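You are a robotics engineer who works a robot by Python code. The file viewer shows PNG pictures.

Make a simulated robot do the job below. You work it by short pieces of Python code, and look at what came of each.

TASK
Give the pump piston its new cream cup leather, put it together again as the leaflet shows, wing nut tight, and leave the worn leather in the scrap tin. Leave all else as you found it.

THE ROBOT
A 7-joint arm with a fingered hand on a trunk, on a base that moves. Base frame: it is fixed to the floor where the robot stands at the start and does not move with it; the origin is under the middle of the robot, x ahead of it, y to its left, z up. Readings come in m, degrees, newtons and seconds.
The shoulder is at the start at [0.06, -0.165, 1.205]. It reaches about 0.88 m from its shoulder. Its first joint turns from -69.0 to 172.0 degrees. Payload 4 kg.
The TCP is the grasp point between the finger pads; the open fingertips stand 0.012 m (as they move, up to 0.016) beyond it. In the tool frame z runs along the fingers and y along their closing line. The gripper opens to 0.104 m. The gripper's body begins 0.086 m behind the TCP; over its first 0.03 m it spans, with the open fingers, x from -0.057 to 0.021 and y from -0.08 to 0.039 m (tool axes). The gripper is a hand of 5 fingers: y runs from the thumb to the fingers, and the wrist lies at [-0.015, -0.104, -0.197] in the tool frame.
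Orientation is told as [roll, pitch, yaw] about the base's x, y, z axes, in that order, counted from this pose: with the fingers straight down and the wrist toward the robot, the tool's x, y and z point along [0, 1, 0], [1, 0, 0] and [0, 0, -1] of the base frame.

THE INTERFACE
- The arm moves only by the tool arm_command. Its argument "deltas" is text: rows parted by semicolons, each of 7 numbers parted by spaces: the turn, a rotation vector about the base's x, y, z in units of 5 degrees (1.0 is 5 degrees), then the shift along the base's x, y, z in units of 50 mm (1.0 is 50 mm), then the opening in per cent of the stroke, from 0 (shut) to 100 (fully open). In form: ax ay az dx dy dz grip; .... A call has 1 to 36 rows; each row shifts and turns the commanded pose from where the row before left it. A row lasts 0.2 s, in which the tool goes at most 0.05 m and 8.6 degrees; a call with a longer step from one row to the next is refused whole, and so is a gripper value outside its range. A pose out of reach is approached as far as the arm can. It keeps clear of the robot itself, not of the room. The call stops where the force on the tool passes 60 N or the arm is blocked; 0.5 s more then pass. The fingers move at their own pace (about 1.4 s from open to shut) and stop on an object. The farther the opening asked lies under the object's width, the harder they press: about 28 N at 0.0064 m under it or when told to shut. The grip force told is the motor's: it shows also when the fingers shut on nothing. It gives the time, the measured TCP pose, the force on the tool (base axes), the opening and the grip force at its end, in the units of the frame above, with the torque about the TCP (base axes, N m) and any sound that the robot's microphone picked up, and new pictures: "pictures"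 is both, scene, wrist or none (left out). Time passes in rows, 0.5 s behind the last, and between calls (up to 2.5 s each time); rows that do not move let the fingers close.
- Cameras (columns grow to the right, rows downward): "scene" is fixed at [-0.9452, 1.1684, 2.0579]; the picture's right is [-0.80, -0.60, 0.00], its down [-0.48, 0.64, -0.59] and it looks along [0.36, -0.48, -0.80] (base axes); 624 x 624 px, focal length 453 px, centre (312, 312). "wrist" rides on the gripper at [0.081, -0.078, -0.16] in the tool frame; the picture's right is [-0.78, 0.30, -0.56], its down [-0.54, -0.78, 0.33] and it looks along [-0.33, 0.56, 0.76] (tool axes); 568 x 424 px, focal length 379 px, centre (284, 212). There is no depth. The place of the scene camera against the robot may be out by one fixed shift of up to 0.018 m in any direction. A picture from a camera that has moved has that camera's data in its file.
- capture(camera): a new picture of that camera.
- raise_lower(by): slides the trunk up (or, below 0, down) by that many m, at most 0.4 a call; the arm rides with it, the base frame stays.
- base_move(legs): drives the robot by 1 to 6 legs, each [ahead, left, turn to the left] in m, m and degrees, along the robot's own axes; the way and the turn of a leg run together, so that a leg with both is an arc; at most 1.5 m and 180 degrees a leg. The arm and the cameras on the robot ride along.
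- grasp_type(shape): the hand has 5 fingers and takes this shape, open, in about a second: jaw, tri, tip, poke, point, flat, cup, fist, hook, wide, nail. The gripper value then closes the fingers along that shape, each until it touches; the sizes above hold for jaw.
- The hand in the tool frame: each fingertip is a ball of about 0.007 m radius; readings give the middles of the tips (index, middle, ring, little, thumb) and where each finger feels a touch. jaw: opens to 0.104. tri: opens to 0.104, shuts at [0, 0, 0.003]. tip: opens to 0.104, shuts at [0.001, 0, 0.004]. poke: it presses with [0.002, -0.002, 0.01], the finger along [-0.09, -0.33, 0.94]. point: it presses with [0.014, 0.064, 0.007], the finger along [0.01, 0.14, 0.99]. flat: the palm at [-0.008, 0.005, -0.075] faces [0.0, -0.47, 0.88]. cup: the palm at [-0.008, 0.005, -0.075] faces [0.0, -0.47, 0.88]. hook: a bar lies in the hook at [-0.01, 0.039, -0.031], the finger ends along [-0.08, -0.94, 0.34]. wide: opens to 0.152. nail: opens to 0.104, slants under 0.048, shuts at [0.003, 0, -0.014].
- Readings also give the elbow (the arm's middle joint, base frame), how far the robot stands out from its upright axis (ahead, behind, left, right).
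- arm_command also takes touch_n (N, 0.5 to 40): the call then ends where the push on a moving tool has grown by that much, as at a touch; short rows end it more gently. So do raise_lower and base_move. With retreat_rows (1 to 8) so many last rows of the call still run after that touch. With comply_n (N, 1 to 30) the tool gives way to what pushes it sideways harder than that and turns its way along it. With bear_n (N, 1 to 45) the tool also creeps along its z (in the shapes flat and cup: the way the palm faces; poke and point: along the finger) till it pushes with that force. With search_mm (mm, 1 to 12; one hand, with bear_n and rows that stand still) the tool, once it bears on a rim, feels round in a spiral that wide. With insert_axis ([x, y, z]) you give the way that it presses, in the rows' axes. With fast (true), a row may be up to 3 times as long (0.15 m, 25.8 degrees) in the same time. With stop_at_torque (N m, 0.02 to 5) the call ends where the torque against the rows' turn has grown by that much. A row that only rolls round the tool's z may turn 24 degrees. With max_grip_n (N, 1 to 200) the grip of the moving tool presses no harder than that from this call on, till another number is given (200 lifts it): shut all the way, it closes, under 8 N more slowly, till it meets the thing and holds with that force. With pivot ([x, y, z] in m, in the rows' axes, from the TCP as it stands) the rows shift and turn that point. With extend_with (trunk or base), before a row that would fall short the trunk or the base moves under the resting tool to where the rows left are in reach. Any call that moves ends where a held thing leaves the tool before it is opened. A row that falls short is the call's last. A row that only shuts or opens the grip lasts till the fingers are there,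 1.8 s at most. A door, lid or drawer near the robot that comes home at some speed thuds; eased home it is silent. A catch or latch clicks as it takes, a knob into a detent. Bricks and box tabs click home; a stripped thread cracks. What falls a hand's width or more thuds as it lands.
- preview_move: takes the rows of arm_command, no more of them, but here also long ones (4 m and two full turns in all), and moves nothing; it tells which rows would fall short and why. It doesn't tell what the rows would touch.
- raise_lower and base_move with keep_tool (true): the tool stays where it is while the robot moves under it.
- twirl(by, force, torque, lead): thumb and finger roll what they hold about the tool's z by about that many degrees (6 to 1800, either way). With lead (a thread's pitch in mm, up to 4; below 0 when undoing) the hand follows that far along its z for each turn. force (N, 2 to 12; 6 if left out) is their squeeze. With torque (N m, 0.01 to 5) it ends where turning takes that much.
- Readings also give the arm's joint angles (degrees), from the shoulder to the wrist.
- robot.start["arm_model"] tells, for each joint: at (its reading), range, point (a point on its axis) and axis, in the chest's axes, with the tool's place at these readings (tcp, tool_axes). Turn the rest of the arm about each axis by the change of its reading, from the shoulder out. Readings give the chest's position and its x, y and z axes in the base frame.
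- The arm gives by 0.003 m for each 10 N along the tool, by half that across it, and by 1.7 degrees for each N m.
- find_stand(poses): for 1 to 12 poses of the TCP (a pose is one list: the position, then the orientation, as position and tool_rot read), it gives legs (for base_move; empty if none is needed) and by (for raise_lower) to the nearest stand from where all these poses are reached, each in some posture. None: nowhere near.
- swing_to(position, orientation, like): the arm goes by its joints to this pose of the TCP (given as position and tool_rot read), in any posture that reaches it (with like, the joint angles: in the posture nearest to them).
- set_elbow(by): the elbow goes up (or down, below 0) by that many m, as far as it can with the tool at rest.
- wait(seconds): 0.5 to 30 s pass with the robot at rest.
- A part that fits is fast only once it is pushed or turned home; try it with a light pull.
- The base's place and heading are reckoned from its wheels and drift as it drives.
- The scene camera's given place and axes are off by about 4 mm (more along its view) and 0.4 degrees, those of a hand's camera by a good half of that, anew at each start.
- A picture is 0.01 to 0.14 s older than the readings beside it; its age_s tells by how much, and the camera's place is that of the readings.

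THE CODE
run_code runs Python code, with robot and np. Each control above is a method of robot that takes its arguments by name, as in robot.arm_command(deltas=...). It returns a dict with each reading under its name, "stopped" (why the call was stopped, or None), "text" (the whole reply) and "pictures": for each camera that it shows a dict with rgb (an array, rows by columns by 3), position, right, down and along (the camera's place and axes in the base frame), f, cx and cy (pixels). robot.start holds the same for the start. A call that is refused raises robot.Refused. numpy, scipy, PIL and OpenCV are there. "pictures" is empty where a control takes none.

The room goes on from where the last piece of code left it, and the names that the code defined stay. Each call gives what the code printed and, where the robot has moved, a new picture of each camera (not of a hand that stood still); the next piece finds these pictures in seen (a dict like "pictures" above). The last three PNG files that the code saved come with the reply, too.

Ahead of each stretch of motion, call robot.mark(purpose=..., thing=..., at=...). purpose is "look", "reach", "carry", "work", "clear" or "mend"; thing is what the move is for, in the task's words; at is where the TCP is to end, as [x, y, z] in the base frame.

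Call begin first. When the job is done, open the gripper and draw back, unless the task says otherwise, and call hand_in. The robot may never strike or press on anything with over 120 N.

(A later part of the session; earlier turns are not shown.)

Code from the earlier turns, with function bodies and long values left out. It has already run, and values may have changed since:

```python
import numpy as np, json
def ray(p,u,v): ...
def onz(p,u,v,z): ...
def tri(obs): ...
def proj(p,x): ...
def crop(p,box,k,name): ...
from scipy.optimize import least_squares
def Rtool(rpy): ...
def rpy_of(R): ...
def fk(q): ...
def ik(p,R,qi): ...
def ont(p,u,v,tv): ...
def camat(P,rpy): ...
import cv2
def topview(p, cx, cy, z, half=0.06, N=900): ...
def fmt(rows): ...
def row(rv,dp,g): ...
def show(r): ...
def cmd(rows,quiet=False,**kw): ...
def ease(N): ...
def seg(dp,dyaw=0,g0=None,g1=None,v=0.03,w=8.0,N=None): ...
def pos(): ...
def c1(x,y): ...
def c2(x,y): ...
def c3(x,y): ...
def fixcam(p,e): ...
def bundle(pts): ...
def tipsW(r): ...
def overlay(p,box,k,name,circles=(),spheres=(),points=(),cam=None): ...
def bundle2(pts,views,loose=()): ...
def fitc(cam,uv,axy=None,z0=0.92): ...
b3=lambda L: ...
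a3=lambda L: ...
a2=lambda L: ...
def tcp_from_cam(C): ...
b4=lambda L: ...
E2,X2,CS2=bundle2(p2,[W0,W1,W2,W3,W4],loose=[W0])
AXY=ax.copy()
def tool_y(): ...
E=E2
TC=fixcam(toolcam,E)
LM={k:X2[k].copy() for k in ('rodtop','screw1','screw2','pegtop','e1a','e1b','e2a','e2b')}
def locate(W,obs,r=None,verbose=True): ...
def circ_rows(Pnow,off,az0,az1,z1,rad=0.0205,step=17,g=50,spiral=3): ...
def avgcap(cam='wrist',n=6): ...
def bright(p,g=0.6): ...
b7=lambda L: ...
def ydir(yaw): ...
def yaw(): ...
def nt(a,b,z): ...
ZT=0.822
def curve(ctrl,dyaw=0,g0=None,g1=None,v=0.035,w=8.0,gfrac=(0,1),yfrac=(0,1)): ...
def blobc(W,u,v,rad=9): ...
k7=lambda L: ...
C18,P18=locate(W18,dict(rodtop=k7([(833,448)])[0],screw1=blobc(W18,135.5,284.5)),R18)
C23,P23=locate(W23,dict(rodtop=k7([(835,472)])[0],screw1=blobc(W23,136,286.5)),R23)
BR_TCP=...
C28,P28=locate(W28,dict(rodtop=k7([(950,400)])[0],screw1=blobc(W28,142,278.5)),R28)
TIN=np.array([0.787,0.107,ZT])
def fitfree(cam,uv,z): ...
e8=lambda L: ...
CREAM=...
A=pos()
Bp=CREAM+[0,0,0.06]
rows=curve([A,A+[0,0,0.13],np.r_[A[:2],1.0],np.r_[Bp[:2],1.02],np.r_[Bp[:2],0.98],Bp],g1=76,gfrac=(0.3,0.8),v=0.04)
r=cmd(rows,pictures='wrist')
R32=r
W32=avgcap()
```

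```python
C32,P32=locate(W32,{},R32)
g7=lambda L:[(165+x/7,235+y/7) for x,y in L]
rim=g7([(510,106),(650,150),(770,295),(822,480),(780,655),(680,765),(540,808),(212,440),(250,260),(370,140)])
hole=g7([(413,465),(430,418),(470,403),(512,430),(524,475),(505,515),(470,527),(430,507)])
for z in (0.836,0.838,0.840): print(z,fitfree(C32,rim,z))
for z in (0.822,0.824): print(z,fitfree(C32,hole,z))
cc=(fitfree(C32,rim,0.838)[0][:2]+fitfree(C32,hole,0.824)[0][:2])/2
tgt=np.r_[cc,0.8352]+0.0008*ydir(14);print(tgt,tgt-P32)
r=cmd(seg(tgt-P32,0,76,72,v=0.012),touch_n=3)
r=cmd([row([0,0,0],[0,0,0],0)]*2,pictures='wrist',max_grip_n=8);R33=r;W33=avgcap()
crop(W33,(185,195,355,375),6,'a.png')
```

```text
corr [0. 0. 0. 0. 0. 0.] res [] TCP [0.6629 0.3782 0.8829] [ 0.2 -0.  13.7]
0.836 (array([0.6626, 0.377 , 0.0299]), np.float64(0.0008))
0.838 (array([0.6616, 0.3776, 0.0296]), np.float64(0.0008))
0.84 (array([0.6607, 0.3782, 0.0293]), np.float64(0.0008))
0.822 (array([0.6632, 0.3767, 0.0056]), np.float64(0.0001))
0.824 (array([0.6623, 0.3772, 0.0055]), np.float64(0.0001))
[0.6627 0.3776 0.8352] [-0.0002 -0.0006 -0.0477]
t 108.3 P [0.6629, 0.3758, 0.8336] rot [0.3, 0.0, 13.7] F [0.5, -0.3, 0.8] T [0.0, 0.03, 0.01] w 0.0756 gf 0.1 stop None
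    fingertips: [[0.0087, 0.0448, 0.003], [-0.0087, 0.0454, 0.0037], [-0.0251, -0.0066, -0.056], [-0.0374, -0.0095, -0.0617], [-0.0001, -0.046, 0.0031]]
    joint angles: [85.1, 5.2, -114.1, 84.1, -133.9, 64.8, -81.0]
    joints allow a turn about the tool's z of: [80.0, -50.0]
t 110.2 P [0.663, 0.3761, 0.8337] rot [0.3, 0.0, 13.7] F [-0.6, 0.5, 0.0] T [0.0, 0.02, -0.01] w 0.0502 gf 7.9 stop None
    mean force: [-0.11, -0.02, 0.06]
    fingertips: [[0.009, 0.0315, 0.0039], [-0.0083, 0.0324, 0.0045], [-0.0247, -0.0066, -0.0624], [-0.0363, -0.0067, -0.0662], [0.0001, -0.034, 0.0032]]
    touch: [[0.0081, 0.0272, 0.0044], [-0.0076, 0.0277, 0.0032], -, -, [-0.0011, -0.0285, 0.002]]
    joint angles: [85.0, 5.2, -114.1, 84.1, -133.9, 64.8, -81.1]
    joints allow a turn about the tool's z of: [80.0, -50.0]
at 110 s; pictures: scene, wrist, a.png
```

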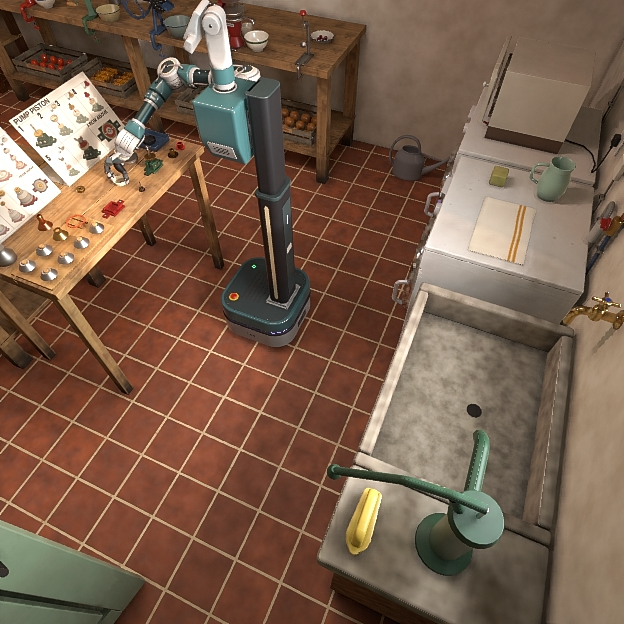

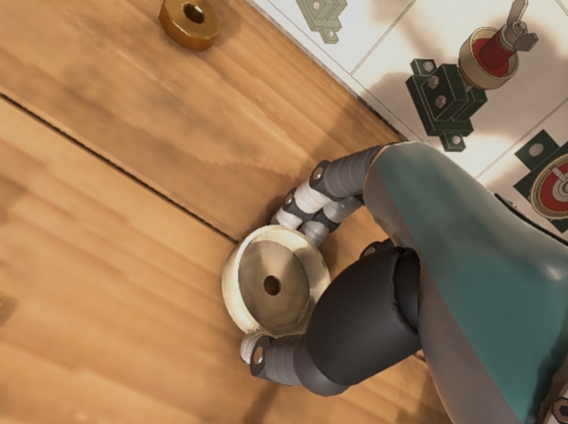

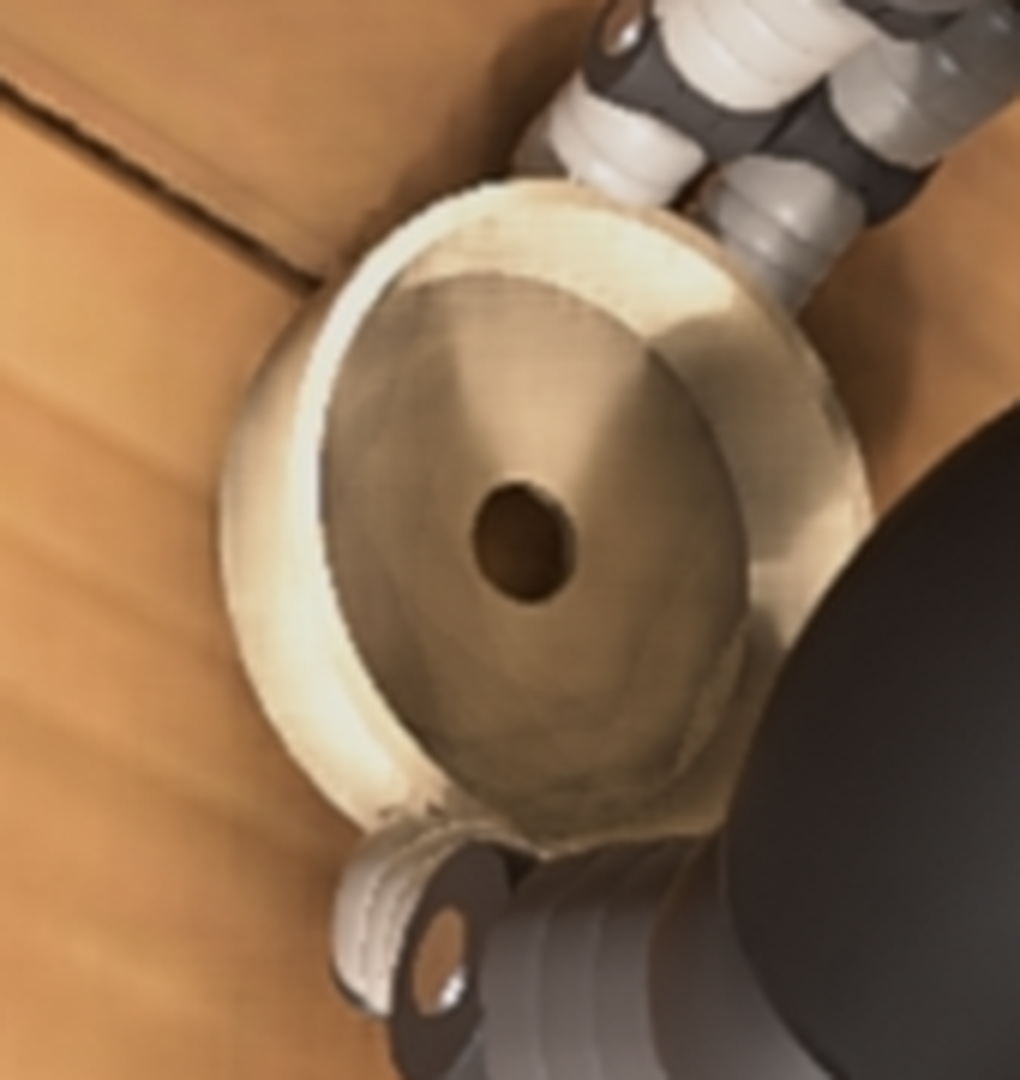

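```python
f6=lambda L:[(185+x/6,195+y/6) for x,y in L]
holeT=f6([(472,535),(487,495),(520,480),(562,505),(578,550),(562,592),(530,604),(490,582)])
for z in (0.009,0.0105,0.012): print(z,fitfree(TC,holeT,z))
hc=fitfree(TC,holeT,0.0105)[0][:2]
Rt=Rtool([0.3,0,13.7]);off=Rt@np.r_[hc,0.0105];print(off)
robot.mark(purpose="carry",thing="new cream cup leather",at=[0.626,0.227,0.8955])
A=pos();Bp=np.r_[AXY-off[:2],0.954]
rows=curve([A,A+[0,0,0.12],np.r_[A[:2],0.985],np.r_[Bp[:2],0.99],Bp],v=0.03)
print(np.cumsum(np.array(rows)[:,3:6]*0.05,0)+A)
r=cmd(rows+[row([0,0,0],[0,0,0],0)],pictures='wrist');R34=r;W34=avgcap()
crop(W34,(185,195,355,375),6,'a.png')
```

```text
0.009 (array([ 0.0003, -0.0005,  0.0055]), np.float64(0.0001))
0.0105 (array([-0.0005,  0.0002,  0.0055]), np.float64(0.0001))
0.012 (array([-0.0012,  0.0009,  0.0056]), np.float64(0.0001))
[ 0.0003 -0.0004 -0.0105]
[[0.663  0.3761 0.8485]
 [0.6628 0.3755 0.8782]
 [0.6621 0.3725 0.9077]
 [0.6599 0.3637 0.9358]
 [0.6553 0.3451 0.9581]
 [0.6488 0.3192 0.9708]
 [0.6417 0.2909 0.9757]
 [0.6345 0.2622 0.9747]
 [0.6277 0.2349 0.9659]
 [0.6258 0.2273 0.954 ]]
t 112.7 P [0.6272, 0.2264, 0.9554] rot [0.3, 0.0, 13.7] F [-0.2, -0.8, -0.1] T [-0.01, -0.03, 0.03] w 0.0503 gf 8.3 stop None
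    fingertips: [[0.009, 0.0315, 0.0039], [-0.0083, 0.0324, 0.0045], [-0.025, -0.005, -0.0645], [-0.0369, -0.0044, -0.0709], [0.0001, -0.034, 0.0032]]
    touch: [[0.0085, 0.027, 0.0046], [-0.0079, 0.0277, 0.0039], -, -, [-0.0007, -0.0286, 0.0019]]
    joint angles: [100.0, 32.8, -111.0, 120.2, -129.3, 73.6, -82.1]
    joints allow a turn about the tool's z of: [290.0, -60.0]
at 113 s; pictures: scene, wrist, a.png
```

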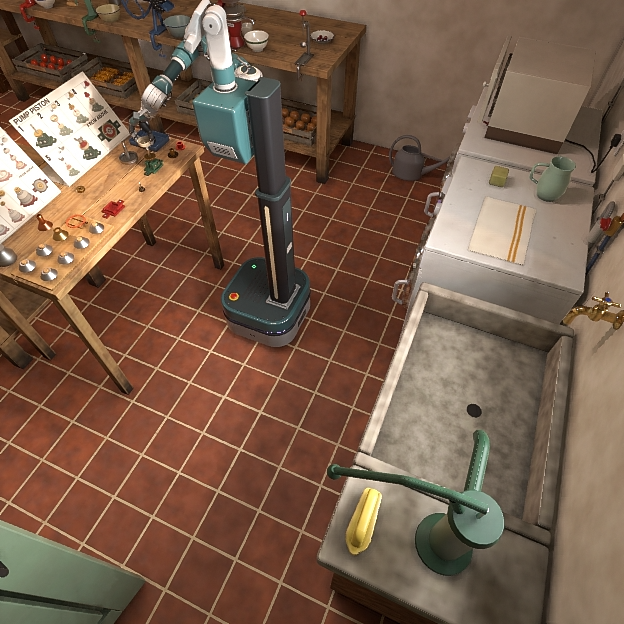

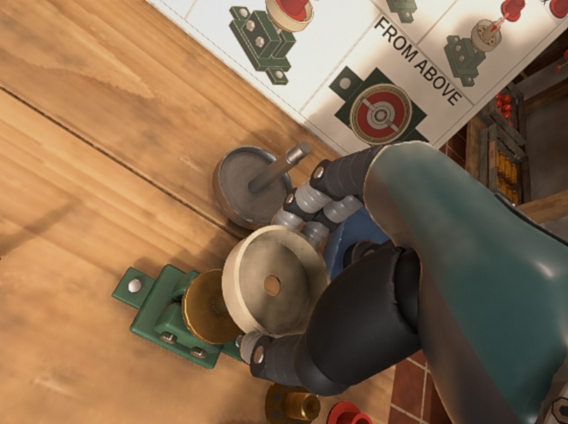

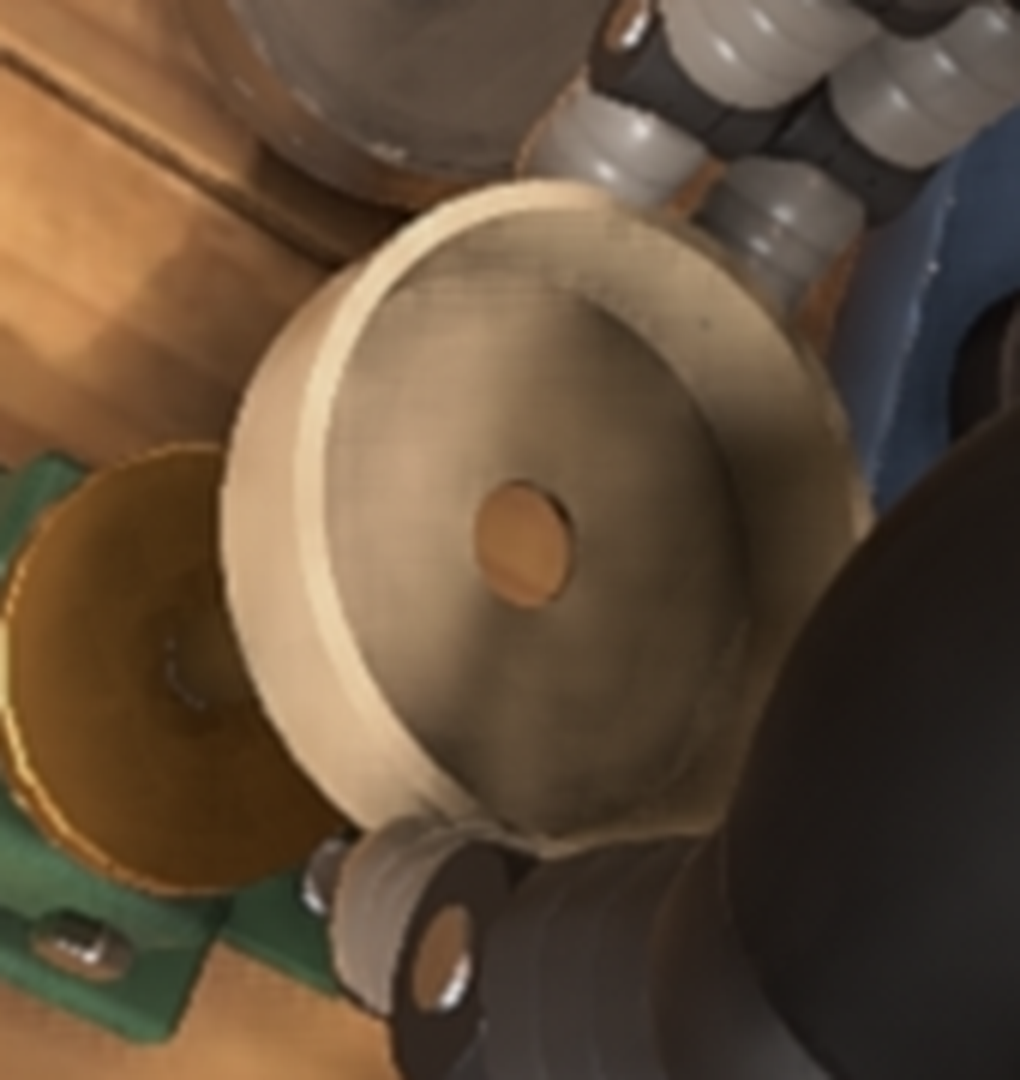

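```python
def track(Wa,Wb,u,v,guess,h=11,sr=8,K=4):
    ga=cv2.cvtColor(Wa['rgb'],cv2.COLOR_RGB2GRAY).astype(np.float32);gb=cv2.cvtColor(Wb['rgb'],cv2.COLOR_RGB2GRAY).astype(np.float32)
    A=cv2.getRectSubPix(ga,(2*h+1,2*h+1),(u-0.5,v-0.5));B=cv2.getRectSubPix(gb,(2*(h+sr)+1,2*(h+sr)+1),(guess[0]-0.5,guess[1]-0.5))
    A=cv2.resize(A,None,fx=K,fy=K,interpolation=cv2.INTER_CUBIC);B=cv2.resize(B,None,fx=K,fy=K,interpolation=cv2.INTER_CUBIC)
    m=cv2.matchTemplate(B,A,cv2.TM_CCOEFF_NORMED);_,mx,_,loc=cv2.minMaxLoc(m)
    return guess[0]+loc[0]/K-sr,guess[1]+loc[1]/K-sr,mx
REFPTS=[LM['screw1'],LM['e1a'],LM['e1b'],LM['pegtop'],X2['pegbase'],np.array([0.597,0.262,0.832]),np.array([0.604,0.2335,0.852]),np.array([0.609,0.211,0.852]),np.array([0.611,0.186,0.832])]
def relocate(W,r,Cref,extra=(),pts=None,verbose=True):
    c0,_=locate(W,{},r,verbose=False);obs=[]
    for X in list(pts if pts is not None else REFPTS)+list(extra):
        a=proj(Cref,X);g=proj(c0,X)
        if min(*a,*g)<20: continue
        u,v,q=track(Cref,W,a[0],a[1],g)
        if q>0.85: obs.append((X,u,v))
    def f(x):
        c=fixcam(c0,x);out=list(x[:3]/0.1)+list(x[3:]/1.0)
        for X,u,v in obs: out+=list((proj(c,X)-[u,v])/0.3)
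        return out
    rr=least_squares(f,np.zeros(6),loss='soft_l1');c=fixcam(c0,rr.x);pp,RR=tcp_from_cam(c)
    if verbose: print(len(obs),'corr',rr.x.round(2),'res',np.abs(rr.fun[6:]*0.3).max().round(2),'TCP',pp,rpy_of(RR).round(2))
    return c,pp,RR
for Cref in (C18,C23,C28):
    C34,P34,RR34=relocate(W34,R34,Cref)
    rodT=RR34.T@(LM['rodtop']-P34);print('rod in tool',rodT,'px',proj(C34,LM['rodtop']))
hole34=f6([(473,540),(487,497),(520,480),(560,503),(577,552),(562,594),(530,607),(490,585)])
print(fitfree(TC,hole34,0.0105))
rim34=f6([(530,180),(420,218),(335,310),(297,460),(320,640),(400,780),(700,232),(800,335),(868,500)])
for z in (-0.002,-0.004,-0.006): print(z,fitfree(TC,rim34,z))
```

```text
8 corr [-0.04 -0.01  0.05 -0.49  0.18  0.45] res 0.28 TCP [0.6279 0.2265 0.9555] [ 0.33 -0.12 13.68]
rod in tool [ 0.0007 -0.0017  0.021 ] px [259.7954 290.7751]
8 corr [-0.04 -0.02  0.05 -0.38  0.09  0.4 ] res 0.27 TCP [0.628  0.2265 0.9556] [ 0.35 -0.11 13.68]
rod in tool [ 0.0007 -0.0018  0.0211] px [259.6906 290.9411]
8 corr [-0.03 -0.02  0.14 -0.29  0.29  0.39] res 0.4 TCP [0.6279 0.2264 0.9556] [ 0.4  -0.15 13.63]
rod in tool [ 0.0008 -0.0017  0.021 ] px [259.6715 290.7003]
(array([-0.0005,  0.0001,  0.0056]), np.float64(0.0002))
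-0.002 (array([-0.0007,  0.0003,  0.0297]), np.float64(0.0004))
-0.004 (array([ 0.0004, -0.0007,  0.0294]), np.float64(0.0004))
-0.006 (array([ 0.0015, -0.0017,  0.029 ]), np.float64(0.0004))
at 113 s; pictures: none, as the robot has not moved
```

```python
d=RR34@np.array([0.0012,-0.0018,0]);d[2]=-0.0055
r=cmd(seg(d,0,N=3),touch_n=2,pictures='wrist');R35=r;W35=avgcap()
C35,P35,RR35=relocate(W35,R35,C28)
rodT=RR35.T@(LM['rodtop']-P35);print('rod in tool',rodT)
overlay(bright(W35,0.8),(245,260,300,315),16,'a.png',circles=[(LM['rodtop'],0.004)],cam=C35)
```

```text
t 113.7 P [0.624, 0.2286, 0.9484] rot [0.3, 0.0, 13.7] F [0.5, -1.0, -0.9] T [0.03, 0.01, -0.01] w 0.0503 gf 7.9 stop None
    fingertips: [[0.009, 0.0315, 0.0039], [-0.0083, 0.0324, 0.0045], [-0.025, -0.005, -0.0645], [-0.0369, -0.0044, -0.0709], [0.0001, -0.034, 0.0032]]
    touch: [[0.0079, 0.0272, 0.0044], [-0.0076, 0.0281, 0.0033], -, -, [-0.0007, -0.0289, 0.0019]]
    joint angles: [99.4, 32.4, -111.3, 120.2, -130.1, 73.8, -81.3]
    joints allow a turn about the tool's z of: [290.0, -60.0]
8 corr [0.03 0.02 0.04 0.48 0.19 0.53] res 0.4 TCP [0.6255 0.2275 0.9492] [ 0.29 -0.16 13.58]
rod in tool [-0.0008  0.0005  0.0146]
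at 114 s; pictures: scene, wrist, a.png
```

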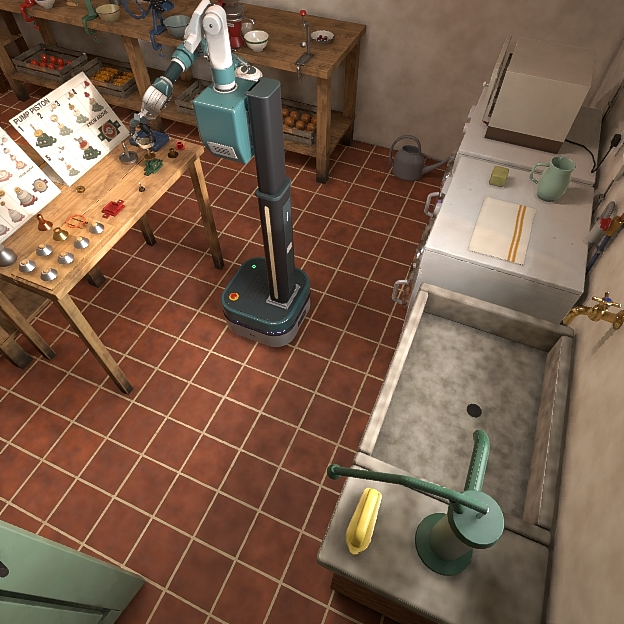

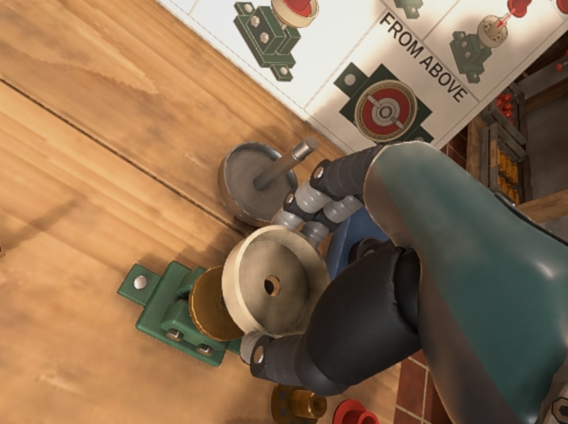

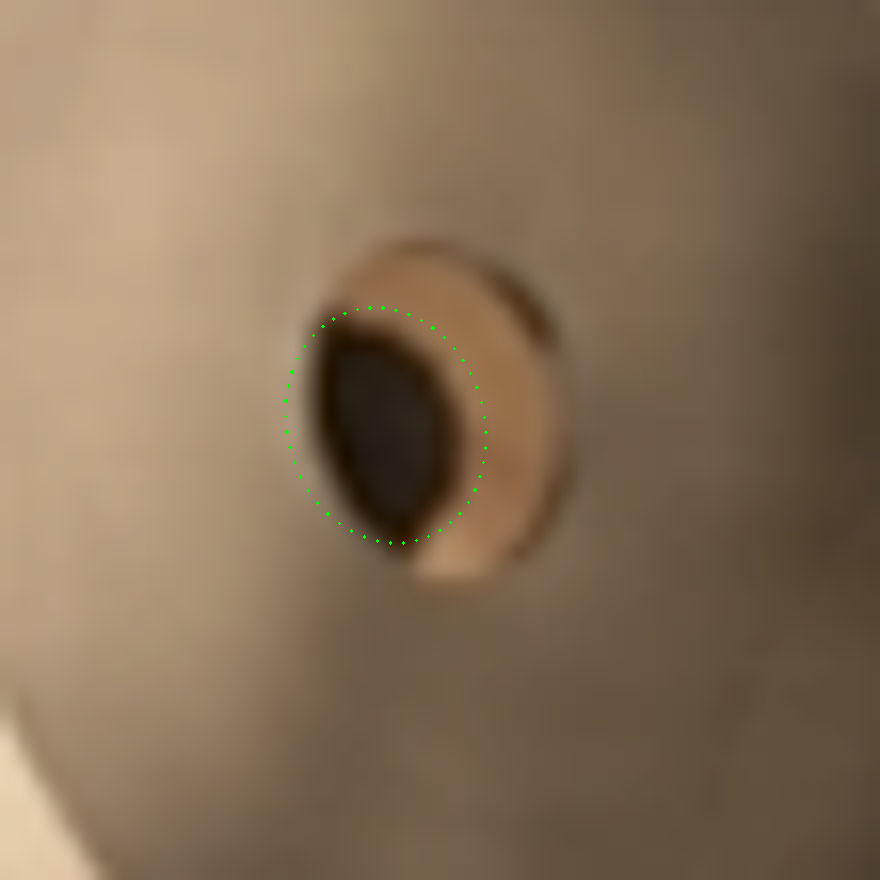

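```python
rows=[row([0,0,0],[0,0,-0.002],0)]*4+[row([0,0,0],[0,0,-0.005],0)]*8+[row([0,0,0],[0,0,-0.002],0)]*6
r=cmd(rows,touch_n=3,pictures='wrist');R36=r;W36=avgcap()
crop(bright(W36,0.8),(185,195,355,375),6,'a.png')
```

```text
t 117.6 P [0.6247, 0.2271, 0.8953] rot [0.2, 0.0, 13.7] F [0.7, -1.5, 1.7] T [-0.03, 0.02, 0.01] w 0.0503 gf 7.7 stop stopped in row 17: the force on the tool changed by as much as was asked; the commanded pose now lies on the row's line, as far along as the tool got
    fingertips: [[0.009, 0.0315, 0.0039], [-0.0089, 0.0318, 0.0038], [-0.0244, -0.004, -0.0655], [-0.0369, -0.0044, -0.0709], [0.0001, -0.034, 0.0032]]
    touch: [[0.0074, 0.0277, 0.0035], [-0.0074, 0.0271, 0.0046], -, -, [-0.0014, -0.0295, 0.0017]]
    joint angles: [93.0, 31.0, -114.4, 117.6, -138.0, 71.8, -78.2]
    joints allow a turn about the tool's z of: [290.0, -60.0]
    stopped in row 17: the force on the tool changed by as much as was asked; the commanded pose now lies on the row's line, as far along as the tool got
at 118 s; pictures: scene, wrist, a.png
```

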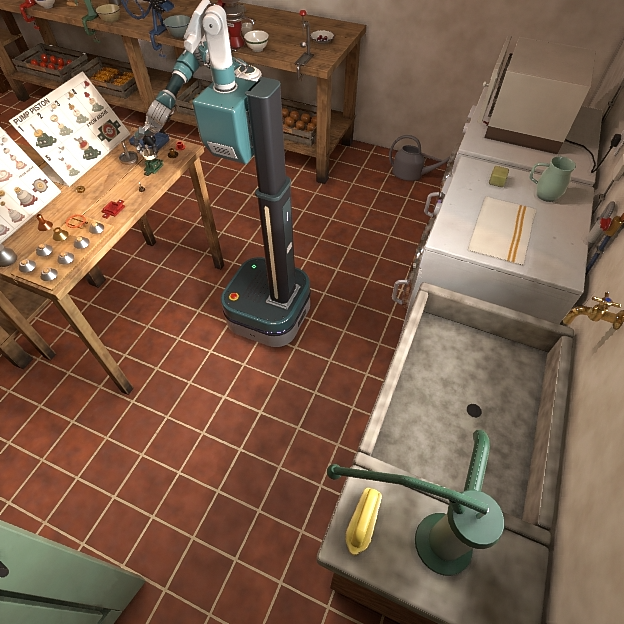

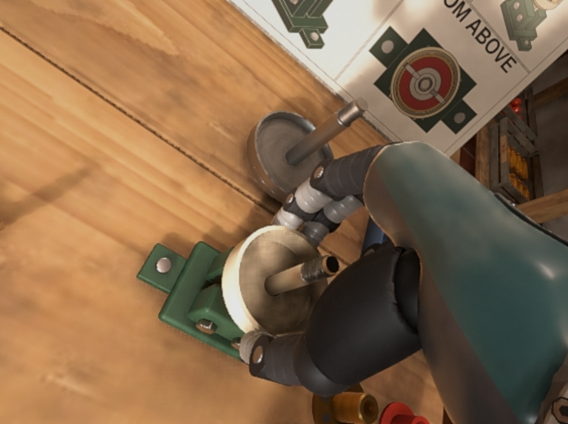

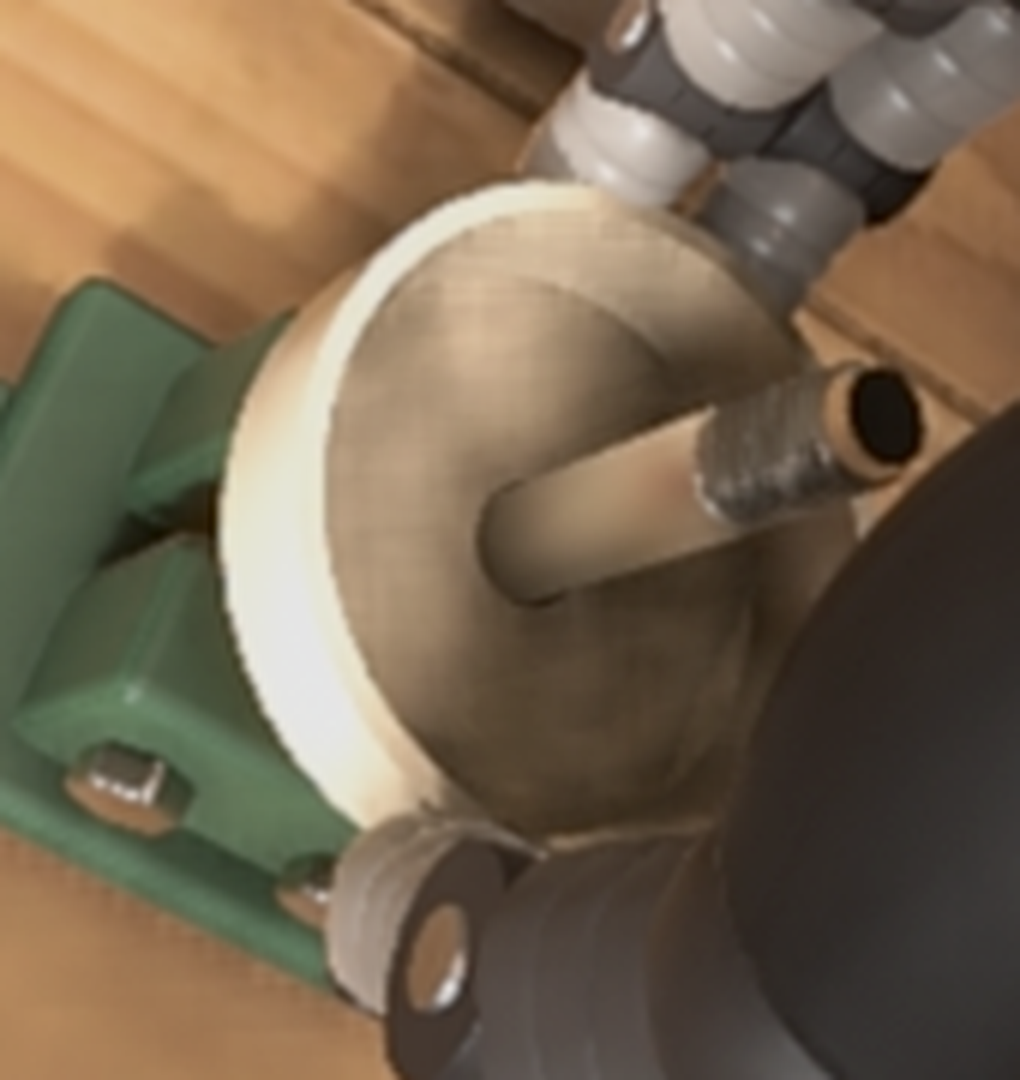

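```python
h7=lambda L:[(195+x/7,215+y/7) for x,y in L]
plate27=h7([(215,500),(250,375),(340,285),(450,245),(560,265),(240,670),(330,795),(735,640),(700,735)])
top27=h7([(660,345),(740,385),(782,480),(755,570),(690,600),(620,560),(585,470),(605,380)])
bore27=h7([(625,470),(645,415),(690,400),(740,440),(748,500),(700,545),(650,525)])
for z in (0.020,0.022,0.024): print('plate',z,fitfree(TC,plate27,z))
for z in (-0.003,-0.005,-0.007): print('top',z,fitfree(TC,top27,z),fitfree(TC,bore27,z))
robot.mark(purpose="clear",thing="new cream cup leather",at=list(pos()+[0,0,0.05]))
r=cmd([row([0,0,0],[0,0,0],70)],pictures='wrist',quiet=True);R37=r;W37=avgcap()
robot.mark(purpose="reach",thing="brass plate",at=list(BR_TCP))
A=pos();Bp=BR_TCP+Rt@np.array([-0.002,-0.001,0]);Bp[2]=0.875
rows=curve([A,A+[0,0,0.085],np.r_[Bp[:2],0.985],Bp],g1=36,gfrac=(0.45,0.9),v=0.03)
print(np.c_[np.cumsum(np.array(rows)[:,3:6]*0.05,0)+A,np.array(rows)[:,6]])
r=cmd(rows+[row([0,0,0],[0,0,0],36)],pictures='wrist');R38=r;W38=avgcap()
crop(bright(W37,0.8),(185,195,355,375),6,'a.png')
crop(bright(W38,0.7),(180,235,320,375),8,'b.png')
```

```text
plate 0.02 (array([-0.0024, -0.0013,  0.0242]), np.float64(0.0005))
plate 0.022 (array([-0.0033, -0.0004,  0.0245]), np.float64(0.0005))
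plate 0.024 (array([-0.0043,  0.0005,  0.0247]), np.float64(0.0005))
top -0.003 (array([-0.0041,  0.0011,  0.0091]), np.float64(0.0004)) (array([-0.0045,  0.0012,  0.0055]), np.float64(0.0002))
top -0.005 (array([-0.003,  0.   ,  0.009]), np.float64(0.0004)) (array([-0.0034,  0.0001,  0.0054]), np.float64(0.0002))
top -0.007 (array([-0.0019, -0.001 ,  0.0088]), np.float64(0.0003)) (array([-0.0023, -0.0009,  0.0053]), np.float64(0.0002))
[[ 0.6238  0.2275  0.9105 70.    ]
 [ 0.6241  0.2159  0.9377 70.    ]
 [ 0.6245  0.1923  0.9553 70.    ]
 [ 0.6251  0.163   0.9573 66.2222]
 [ 0.6256  0.137   0.9434 55.4286]
 [ 0.626   0.1204  0.9188 44.6349]
 [ 0.6261  0.1133  0.8899 36.    ]
 [ 0.6261  0.1126  0.875  36.    ]]
t 121.4 P [0.6268, 0.1119, 0.8745] rot [0.3, 0.0, 13.7] F [-0.1, -0.3, 0.6] T [0.03, 0.01, 0.03] w 0.0372 gf 0.0 stop None
    fingertips: [[0.0085, 0.0249, 0.0042], [-0.0079, 0.0242, 0.0031], [-0.0248, -0.0069, -0.0565], [-0.0366, -0.0084, -0.0622], [0.0002, -0.0247, 0.0033]]
    joint angles: [91.9, 51.8, -119.6, 126.1, -147.4, 64.3, -84.8]
    joints allow a turn about the tool's z of: [300.0, -50.0]
at 121 s; pictures: scene, wrist, a.png, b.png
```

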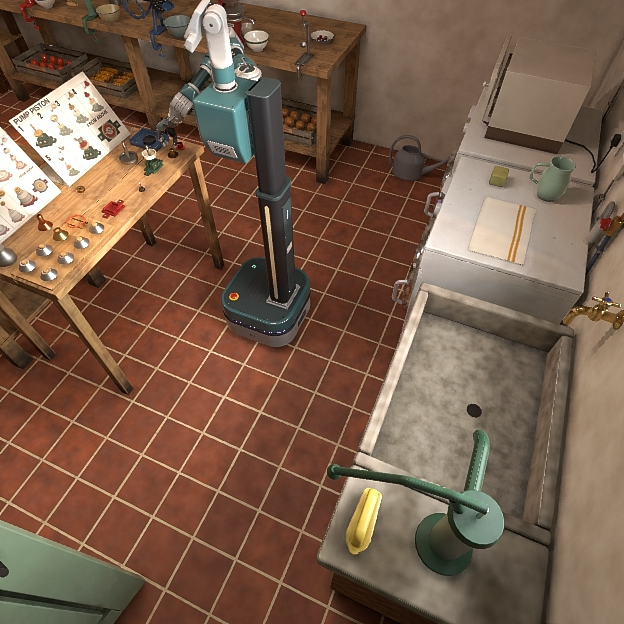

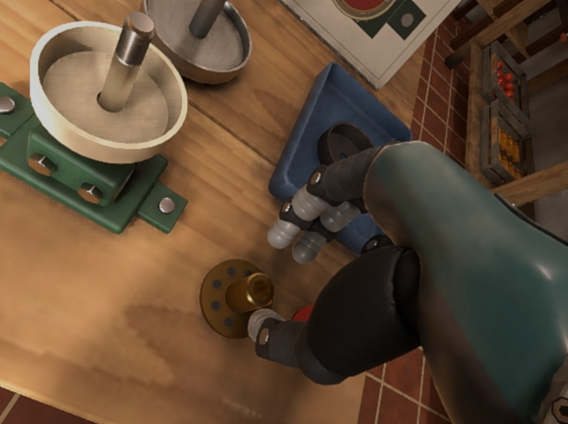

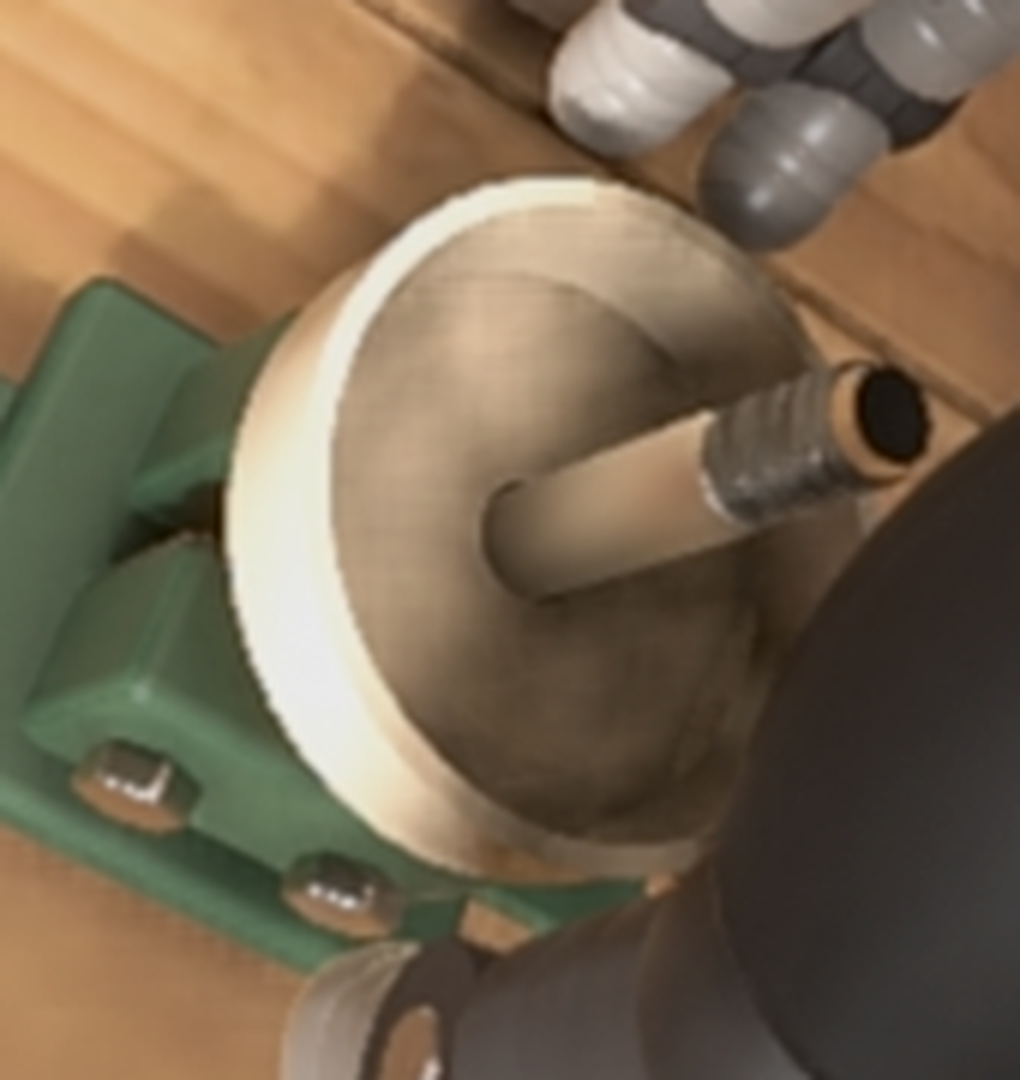

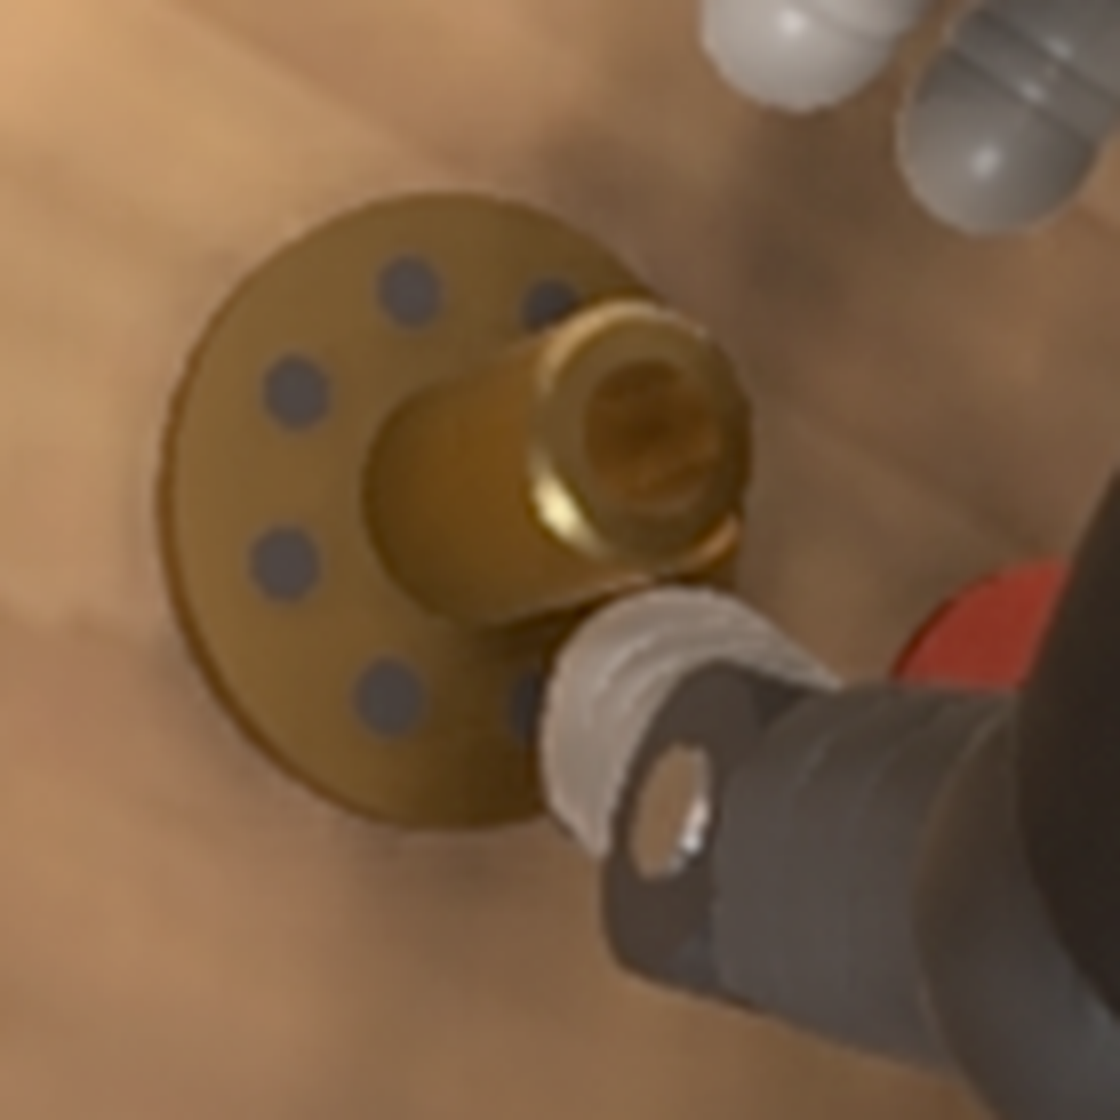

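```python
m8=lambda L:[(180+x/8,235+y/8) for x,y in L]
plate38=m8([(178,480),(210,350),(310,235),(440,190),(560,220),(215,665),(320,785),(450,828),(738,570)])
bore38=m8([(585,430),(605,378),(650,360),(700,385),(720,445),(700,497),(655,512),(605,485)])
C38,P38=locate(W38,{},R38);zt_=P38[2]-0.825
pc=fitfree(TC,plate38,zt_);bc=fitfree(TC,bore38,zt_-0.027);print(zt_,pc,bc)
c=(pc[0][:2]+bc[0][:2])/2
d=Rt@np.r_[c-[0,0.0],0];d[2]=0.8468-P38[2];print(d)
r=cmd(seg(d,0,36,30,v=0.01),touch_n=3,pictures='wrist');W39=avgcap()
overlay(bright(W39,0.7),(195,215,345,365),7,'a.png',circles=[(np.array([0,0,-0.005]),0.009),(np.array([0,0,0.022]),0.0245)],cam=TC)
```

```text
corr [0. 0. 0. 0. 0. 0.] res [] TCP [0.627  0.1115 0.8755] [ 0.3 -0.1 13.7]
0.05053569091873189 (array([-0.0013,  0.0004,  0.0243]), np.float64(0.0002)) (array([-0.0013,  0.0007,  0.0054]), np.float64(0.0001))
[ 0.0008 -0.0011 -0.0287]
t 123.2 P [0.627, 0.1108, 0.8466] rot [0.3, 0.0, 13.7] F [-0.1, -0.7, -0.2] T [0.04, 0.03, 0.01] w 0.0318 gf 0.0 stop None
    fingertips: [[0.0086, 0.0229, 0.0039], [-0.0094, 0.0227, 0.0039], [-0.0251, -0.0078, -0.0546], [-0.0362, -0.0083, -0.0605], [0.0002, -0.0247, 0.0033]]
    joint angles: [87.7, 50.9, -120.3, 123.6, -151.9, 62.8, -82.9]
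    joints allow a turn about the tool's z of: [300.0, -50.0]
at 123 s; pictures: scene, wrist, a.png
```

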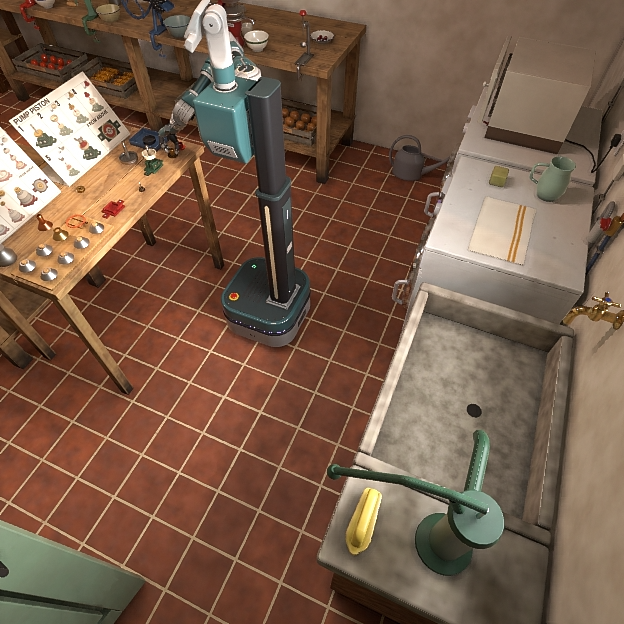

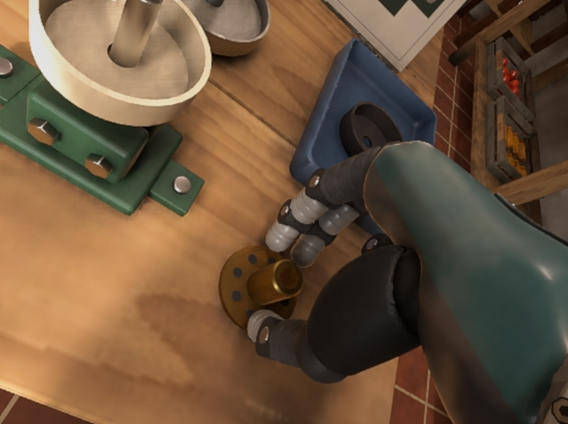

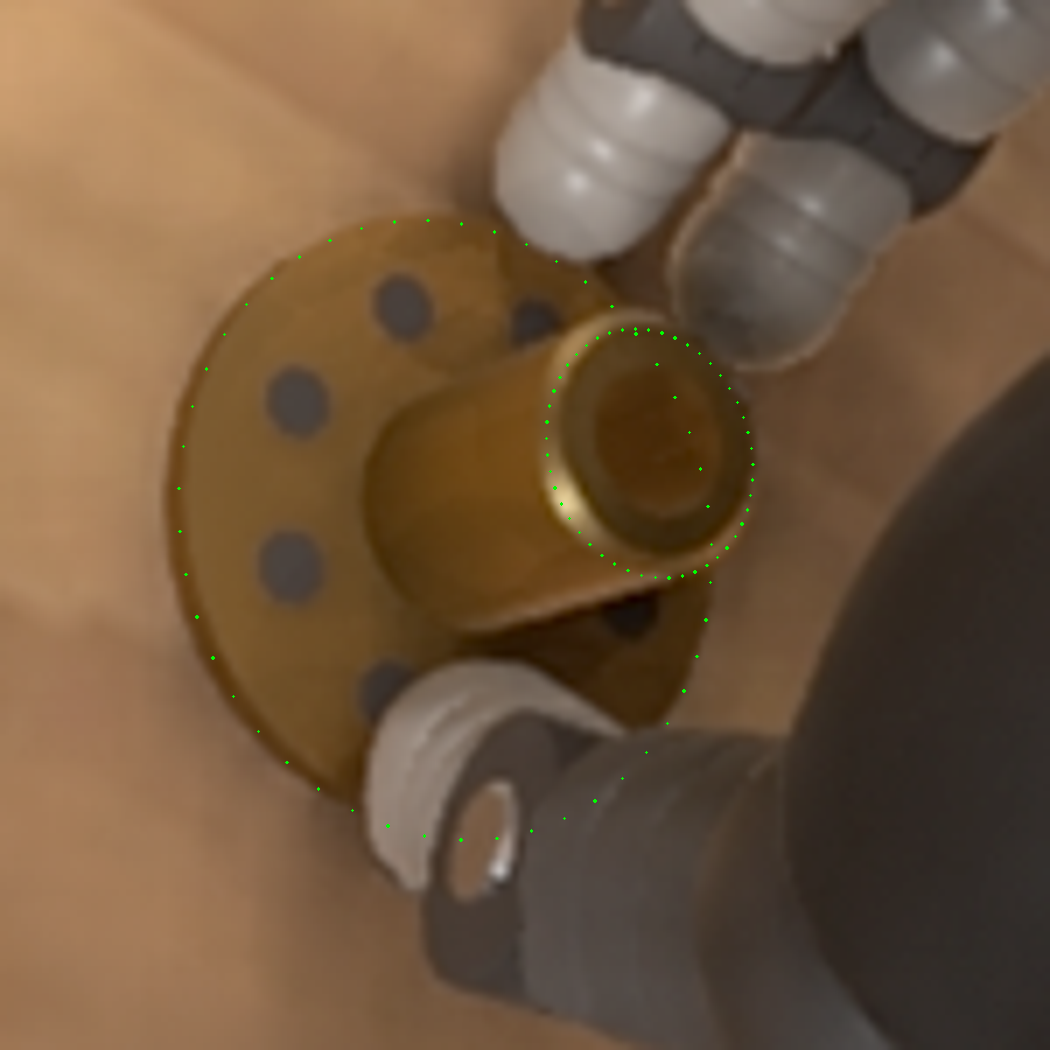

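```python
r=cmd([row([0,0,0],[0,0,0],0)]*2,pictures='wrist',max_grip_n=8);R40=r;W40=avgcap()
robot.mark(purpose="carry",thing="brass plate",at=[0.626,0.227,0.911])
A=(pos()+tcp_from_cam(fixcam(W40,E))[0])/2;Bp=np.r_[AXY,0.9675]
rows=curve([A,A+[0,0,0.12],np.r_[A[:2],0.995],np.r_[Bp[:2],1.0],Bp],v=0.028)
print(np.cumsum(np.array(rows)[:,3:6]*0.05,0)+A)
r=cmd(rows+[row([0,0,0],[0,0,0],0)],pictures='wrist');R41=r;W41=avgcap()
C41,P41,RR41=relocate(W41,R41,C28)
rodT=RR41.T@(LM['rodtop']-P41);print('rod in tool',rodT)
overlay(bright(W40,0.7),(195,215,345,365),7,'a.png',circles=[(np.array([0,0,-0.005]),0.009),(np.array([0,0,0.022]),0.0245)],cam=TC)
overlay(bright(W41,0.7),(195,215,345,365),7,'b.png',circles=[(np.array([0,0,-0.005]),0.009),(np.array([0,0,0.022]),0.0245)],cam=TC)
```

```text
t 124.9 P [0.627, 0.1105, 0.8469] rot [0.3, 0.0, 13.7] F [-0.2, 0.4, -0.4] T [0.02, -0.02, -0.01] w 0.0112 gf 5.6 stop None
    mean force: [-0.03, -0.11, 0.1]
    fingertips: [[0.0093, 0.0131, 0.0033], [-0.0095, 0.0113, 0.0032], [-0.0238, -0.0065, -0.0609], [-0.0349, -0.0078, -0.0675], [0.0003, -0.0142, 0.0027]]
    touch: [[0.0049, 0.0098, 0.0041], [-0.0052, 0.008, 0.0042], -, -, [0.0, -0.0089, 0.0032]]
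    joint angles: [87.7, 50.9, -120.3, 123.6, -151.9, 62.8, -82.9]
    joints allow a turn about the tool's z of: [300.0, -50.0]
[[0.6273 0.1108 0.8597]
 [0.6273 0.1112 0.8856]
 [0.6273 0.1126 0.9115]
 [0.6273 0.1169 0.937 ]
 [0.6271 0.1273 0.9605]
 [0.627  0.1463 0.9778]
 [0.6267 0.1707 0.9859]
 [0.6264 0.1965 0.9865]
 [0.6262 0.2208 0.9783]
 [0.6261 0.2269 0.9675]]
t 127.5 P [0.6261, 0.225, 0.9667] rot [0.3, 0.0, 13.6] F [1.1, -0.1, -1.3] T [0.05, 0.02, 0.05] w 0.0104 gf 7.8 stop None
    fingertips: [[0.0093, 0.0124, 0.0034], [-0.0082, 0.0107, 0.0041], [-0.0249, -0.0036, -0.0656], [-0.0373, -0.0062, -0.071], [0.0003, -0.0142, 0.0027]]
    touch: [[0.0062, 0.0091, 0.0039], [-0.0046, 0.0087, 0.0044], -, -, [0.0025, -0.0084, 0.0033]]
    joint angles: [101.2, 33.2, -110.4, 120.7, -127.8, 74.1, -82.6]
    joints allow a turn about the tool's z of: [290.0, -60.0]
7 corr [ 0.03 -0.03  0.06 -0.23 -0.51 -0.29] res 0.78 TCP [0.6269 0.225  0.9673] [ 0.33 -0.14 13.52]
rod in tool [ 0.0019 -0.0004  0.0327]
at 127 s; pictures: scene, wrist, a.png, b.png
```

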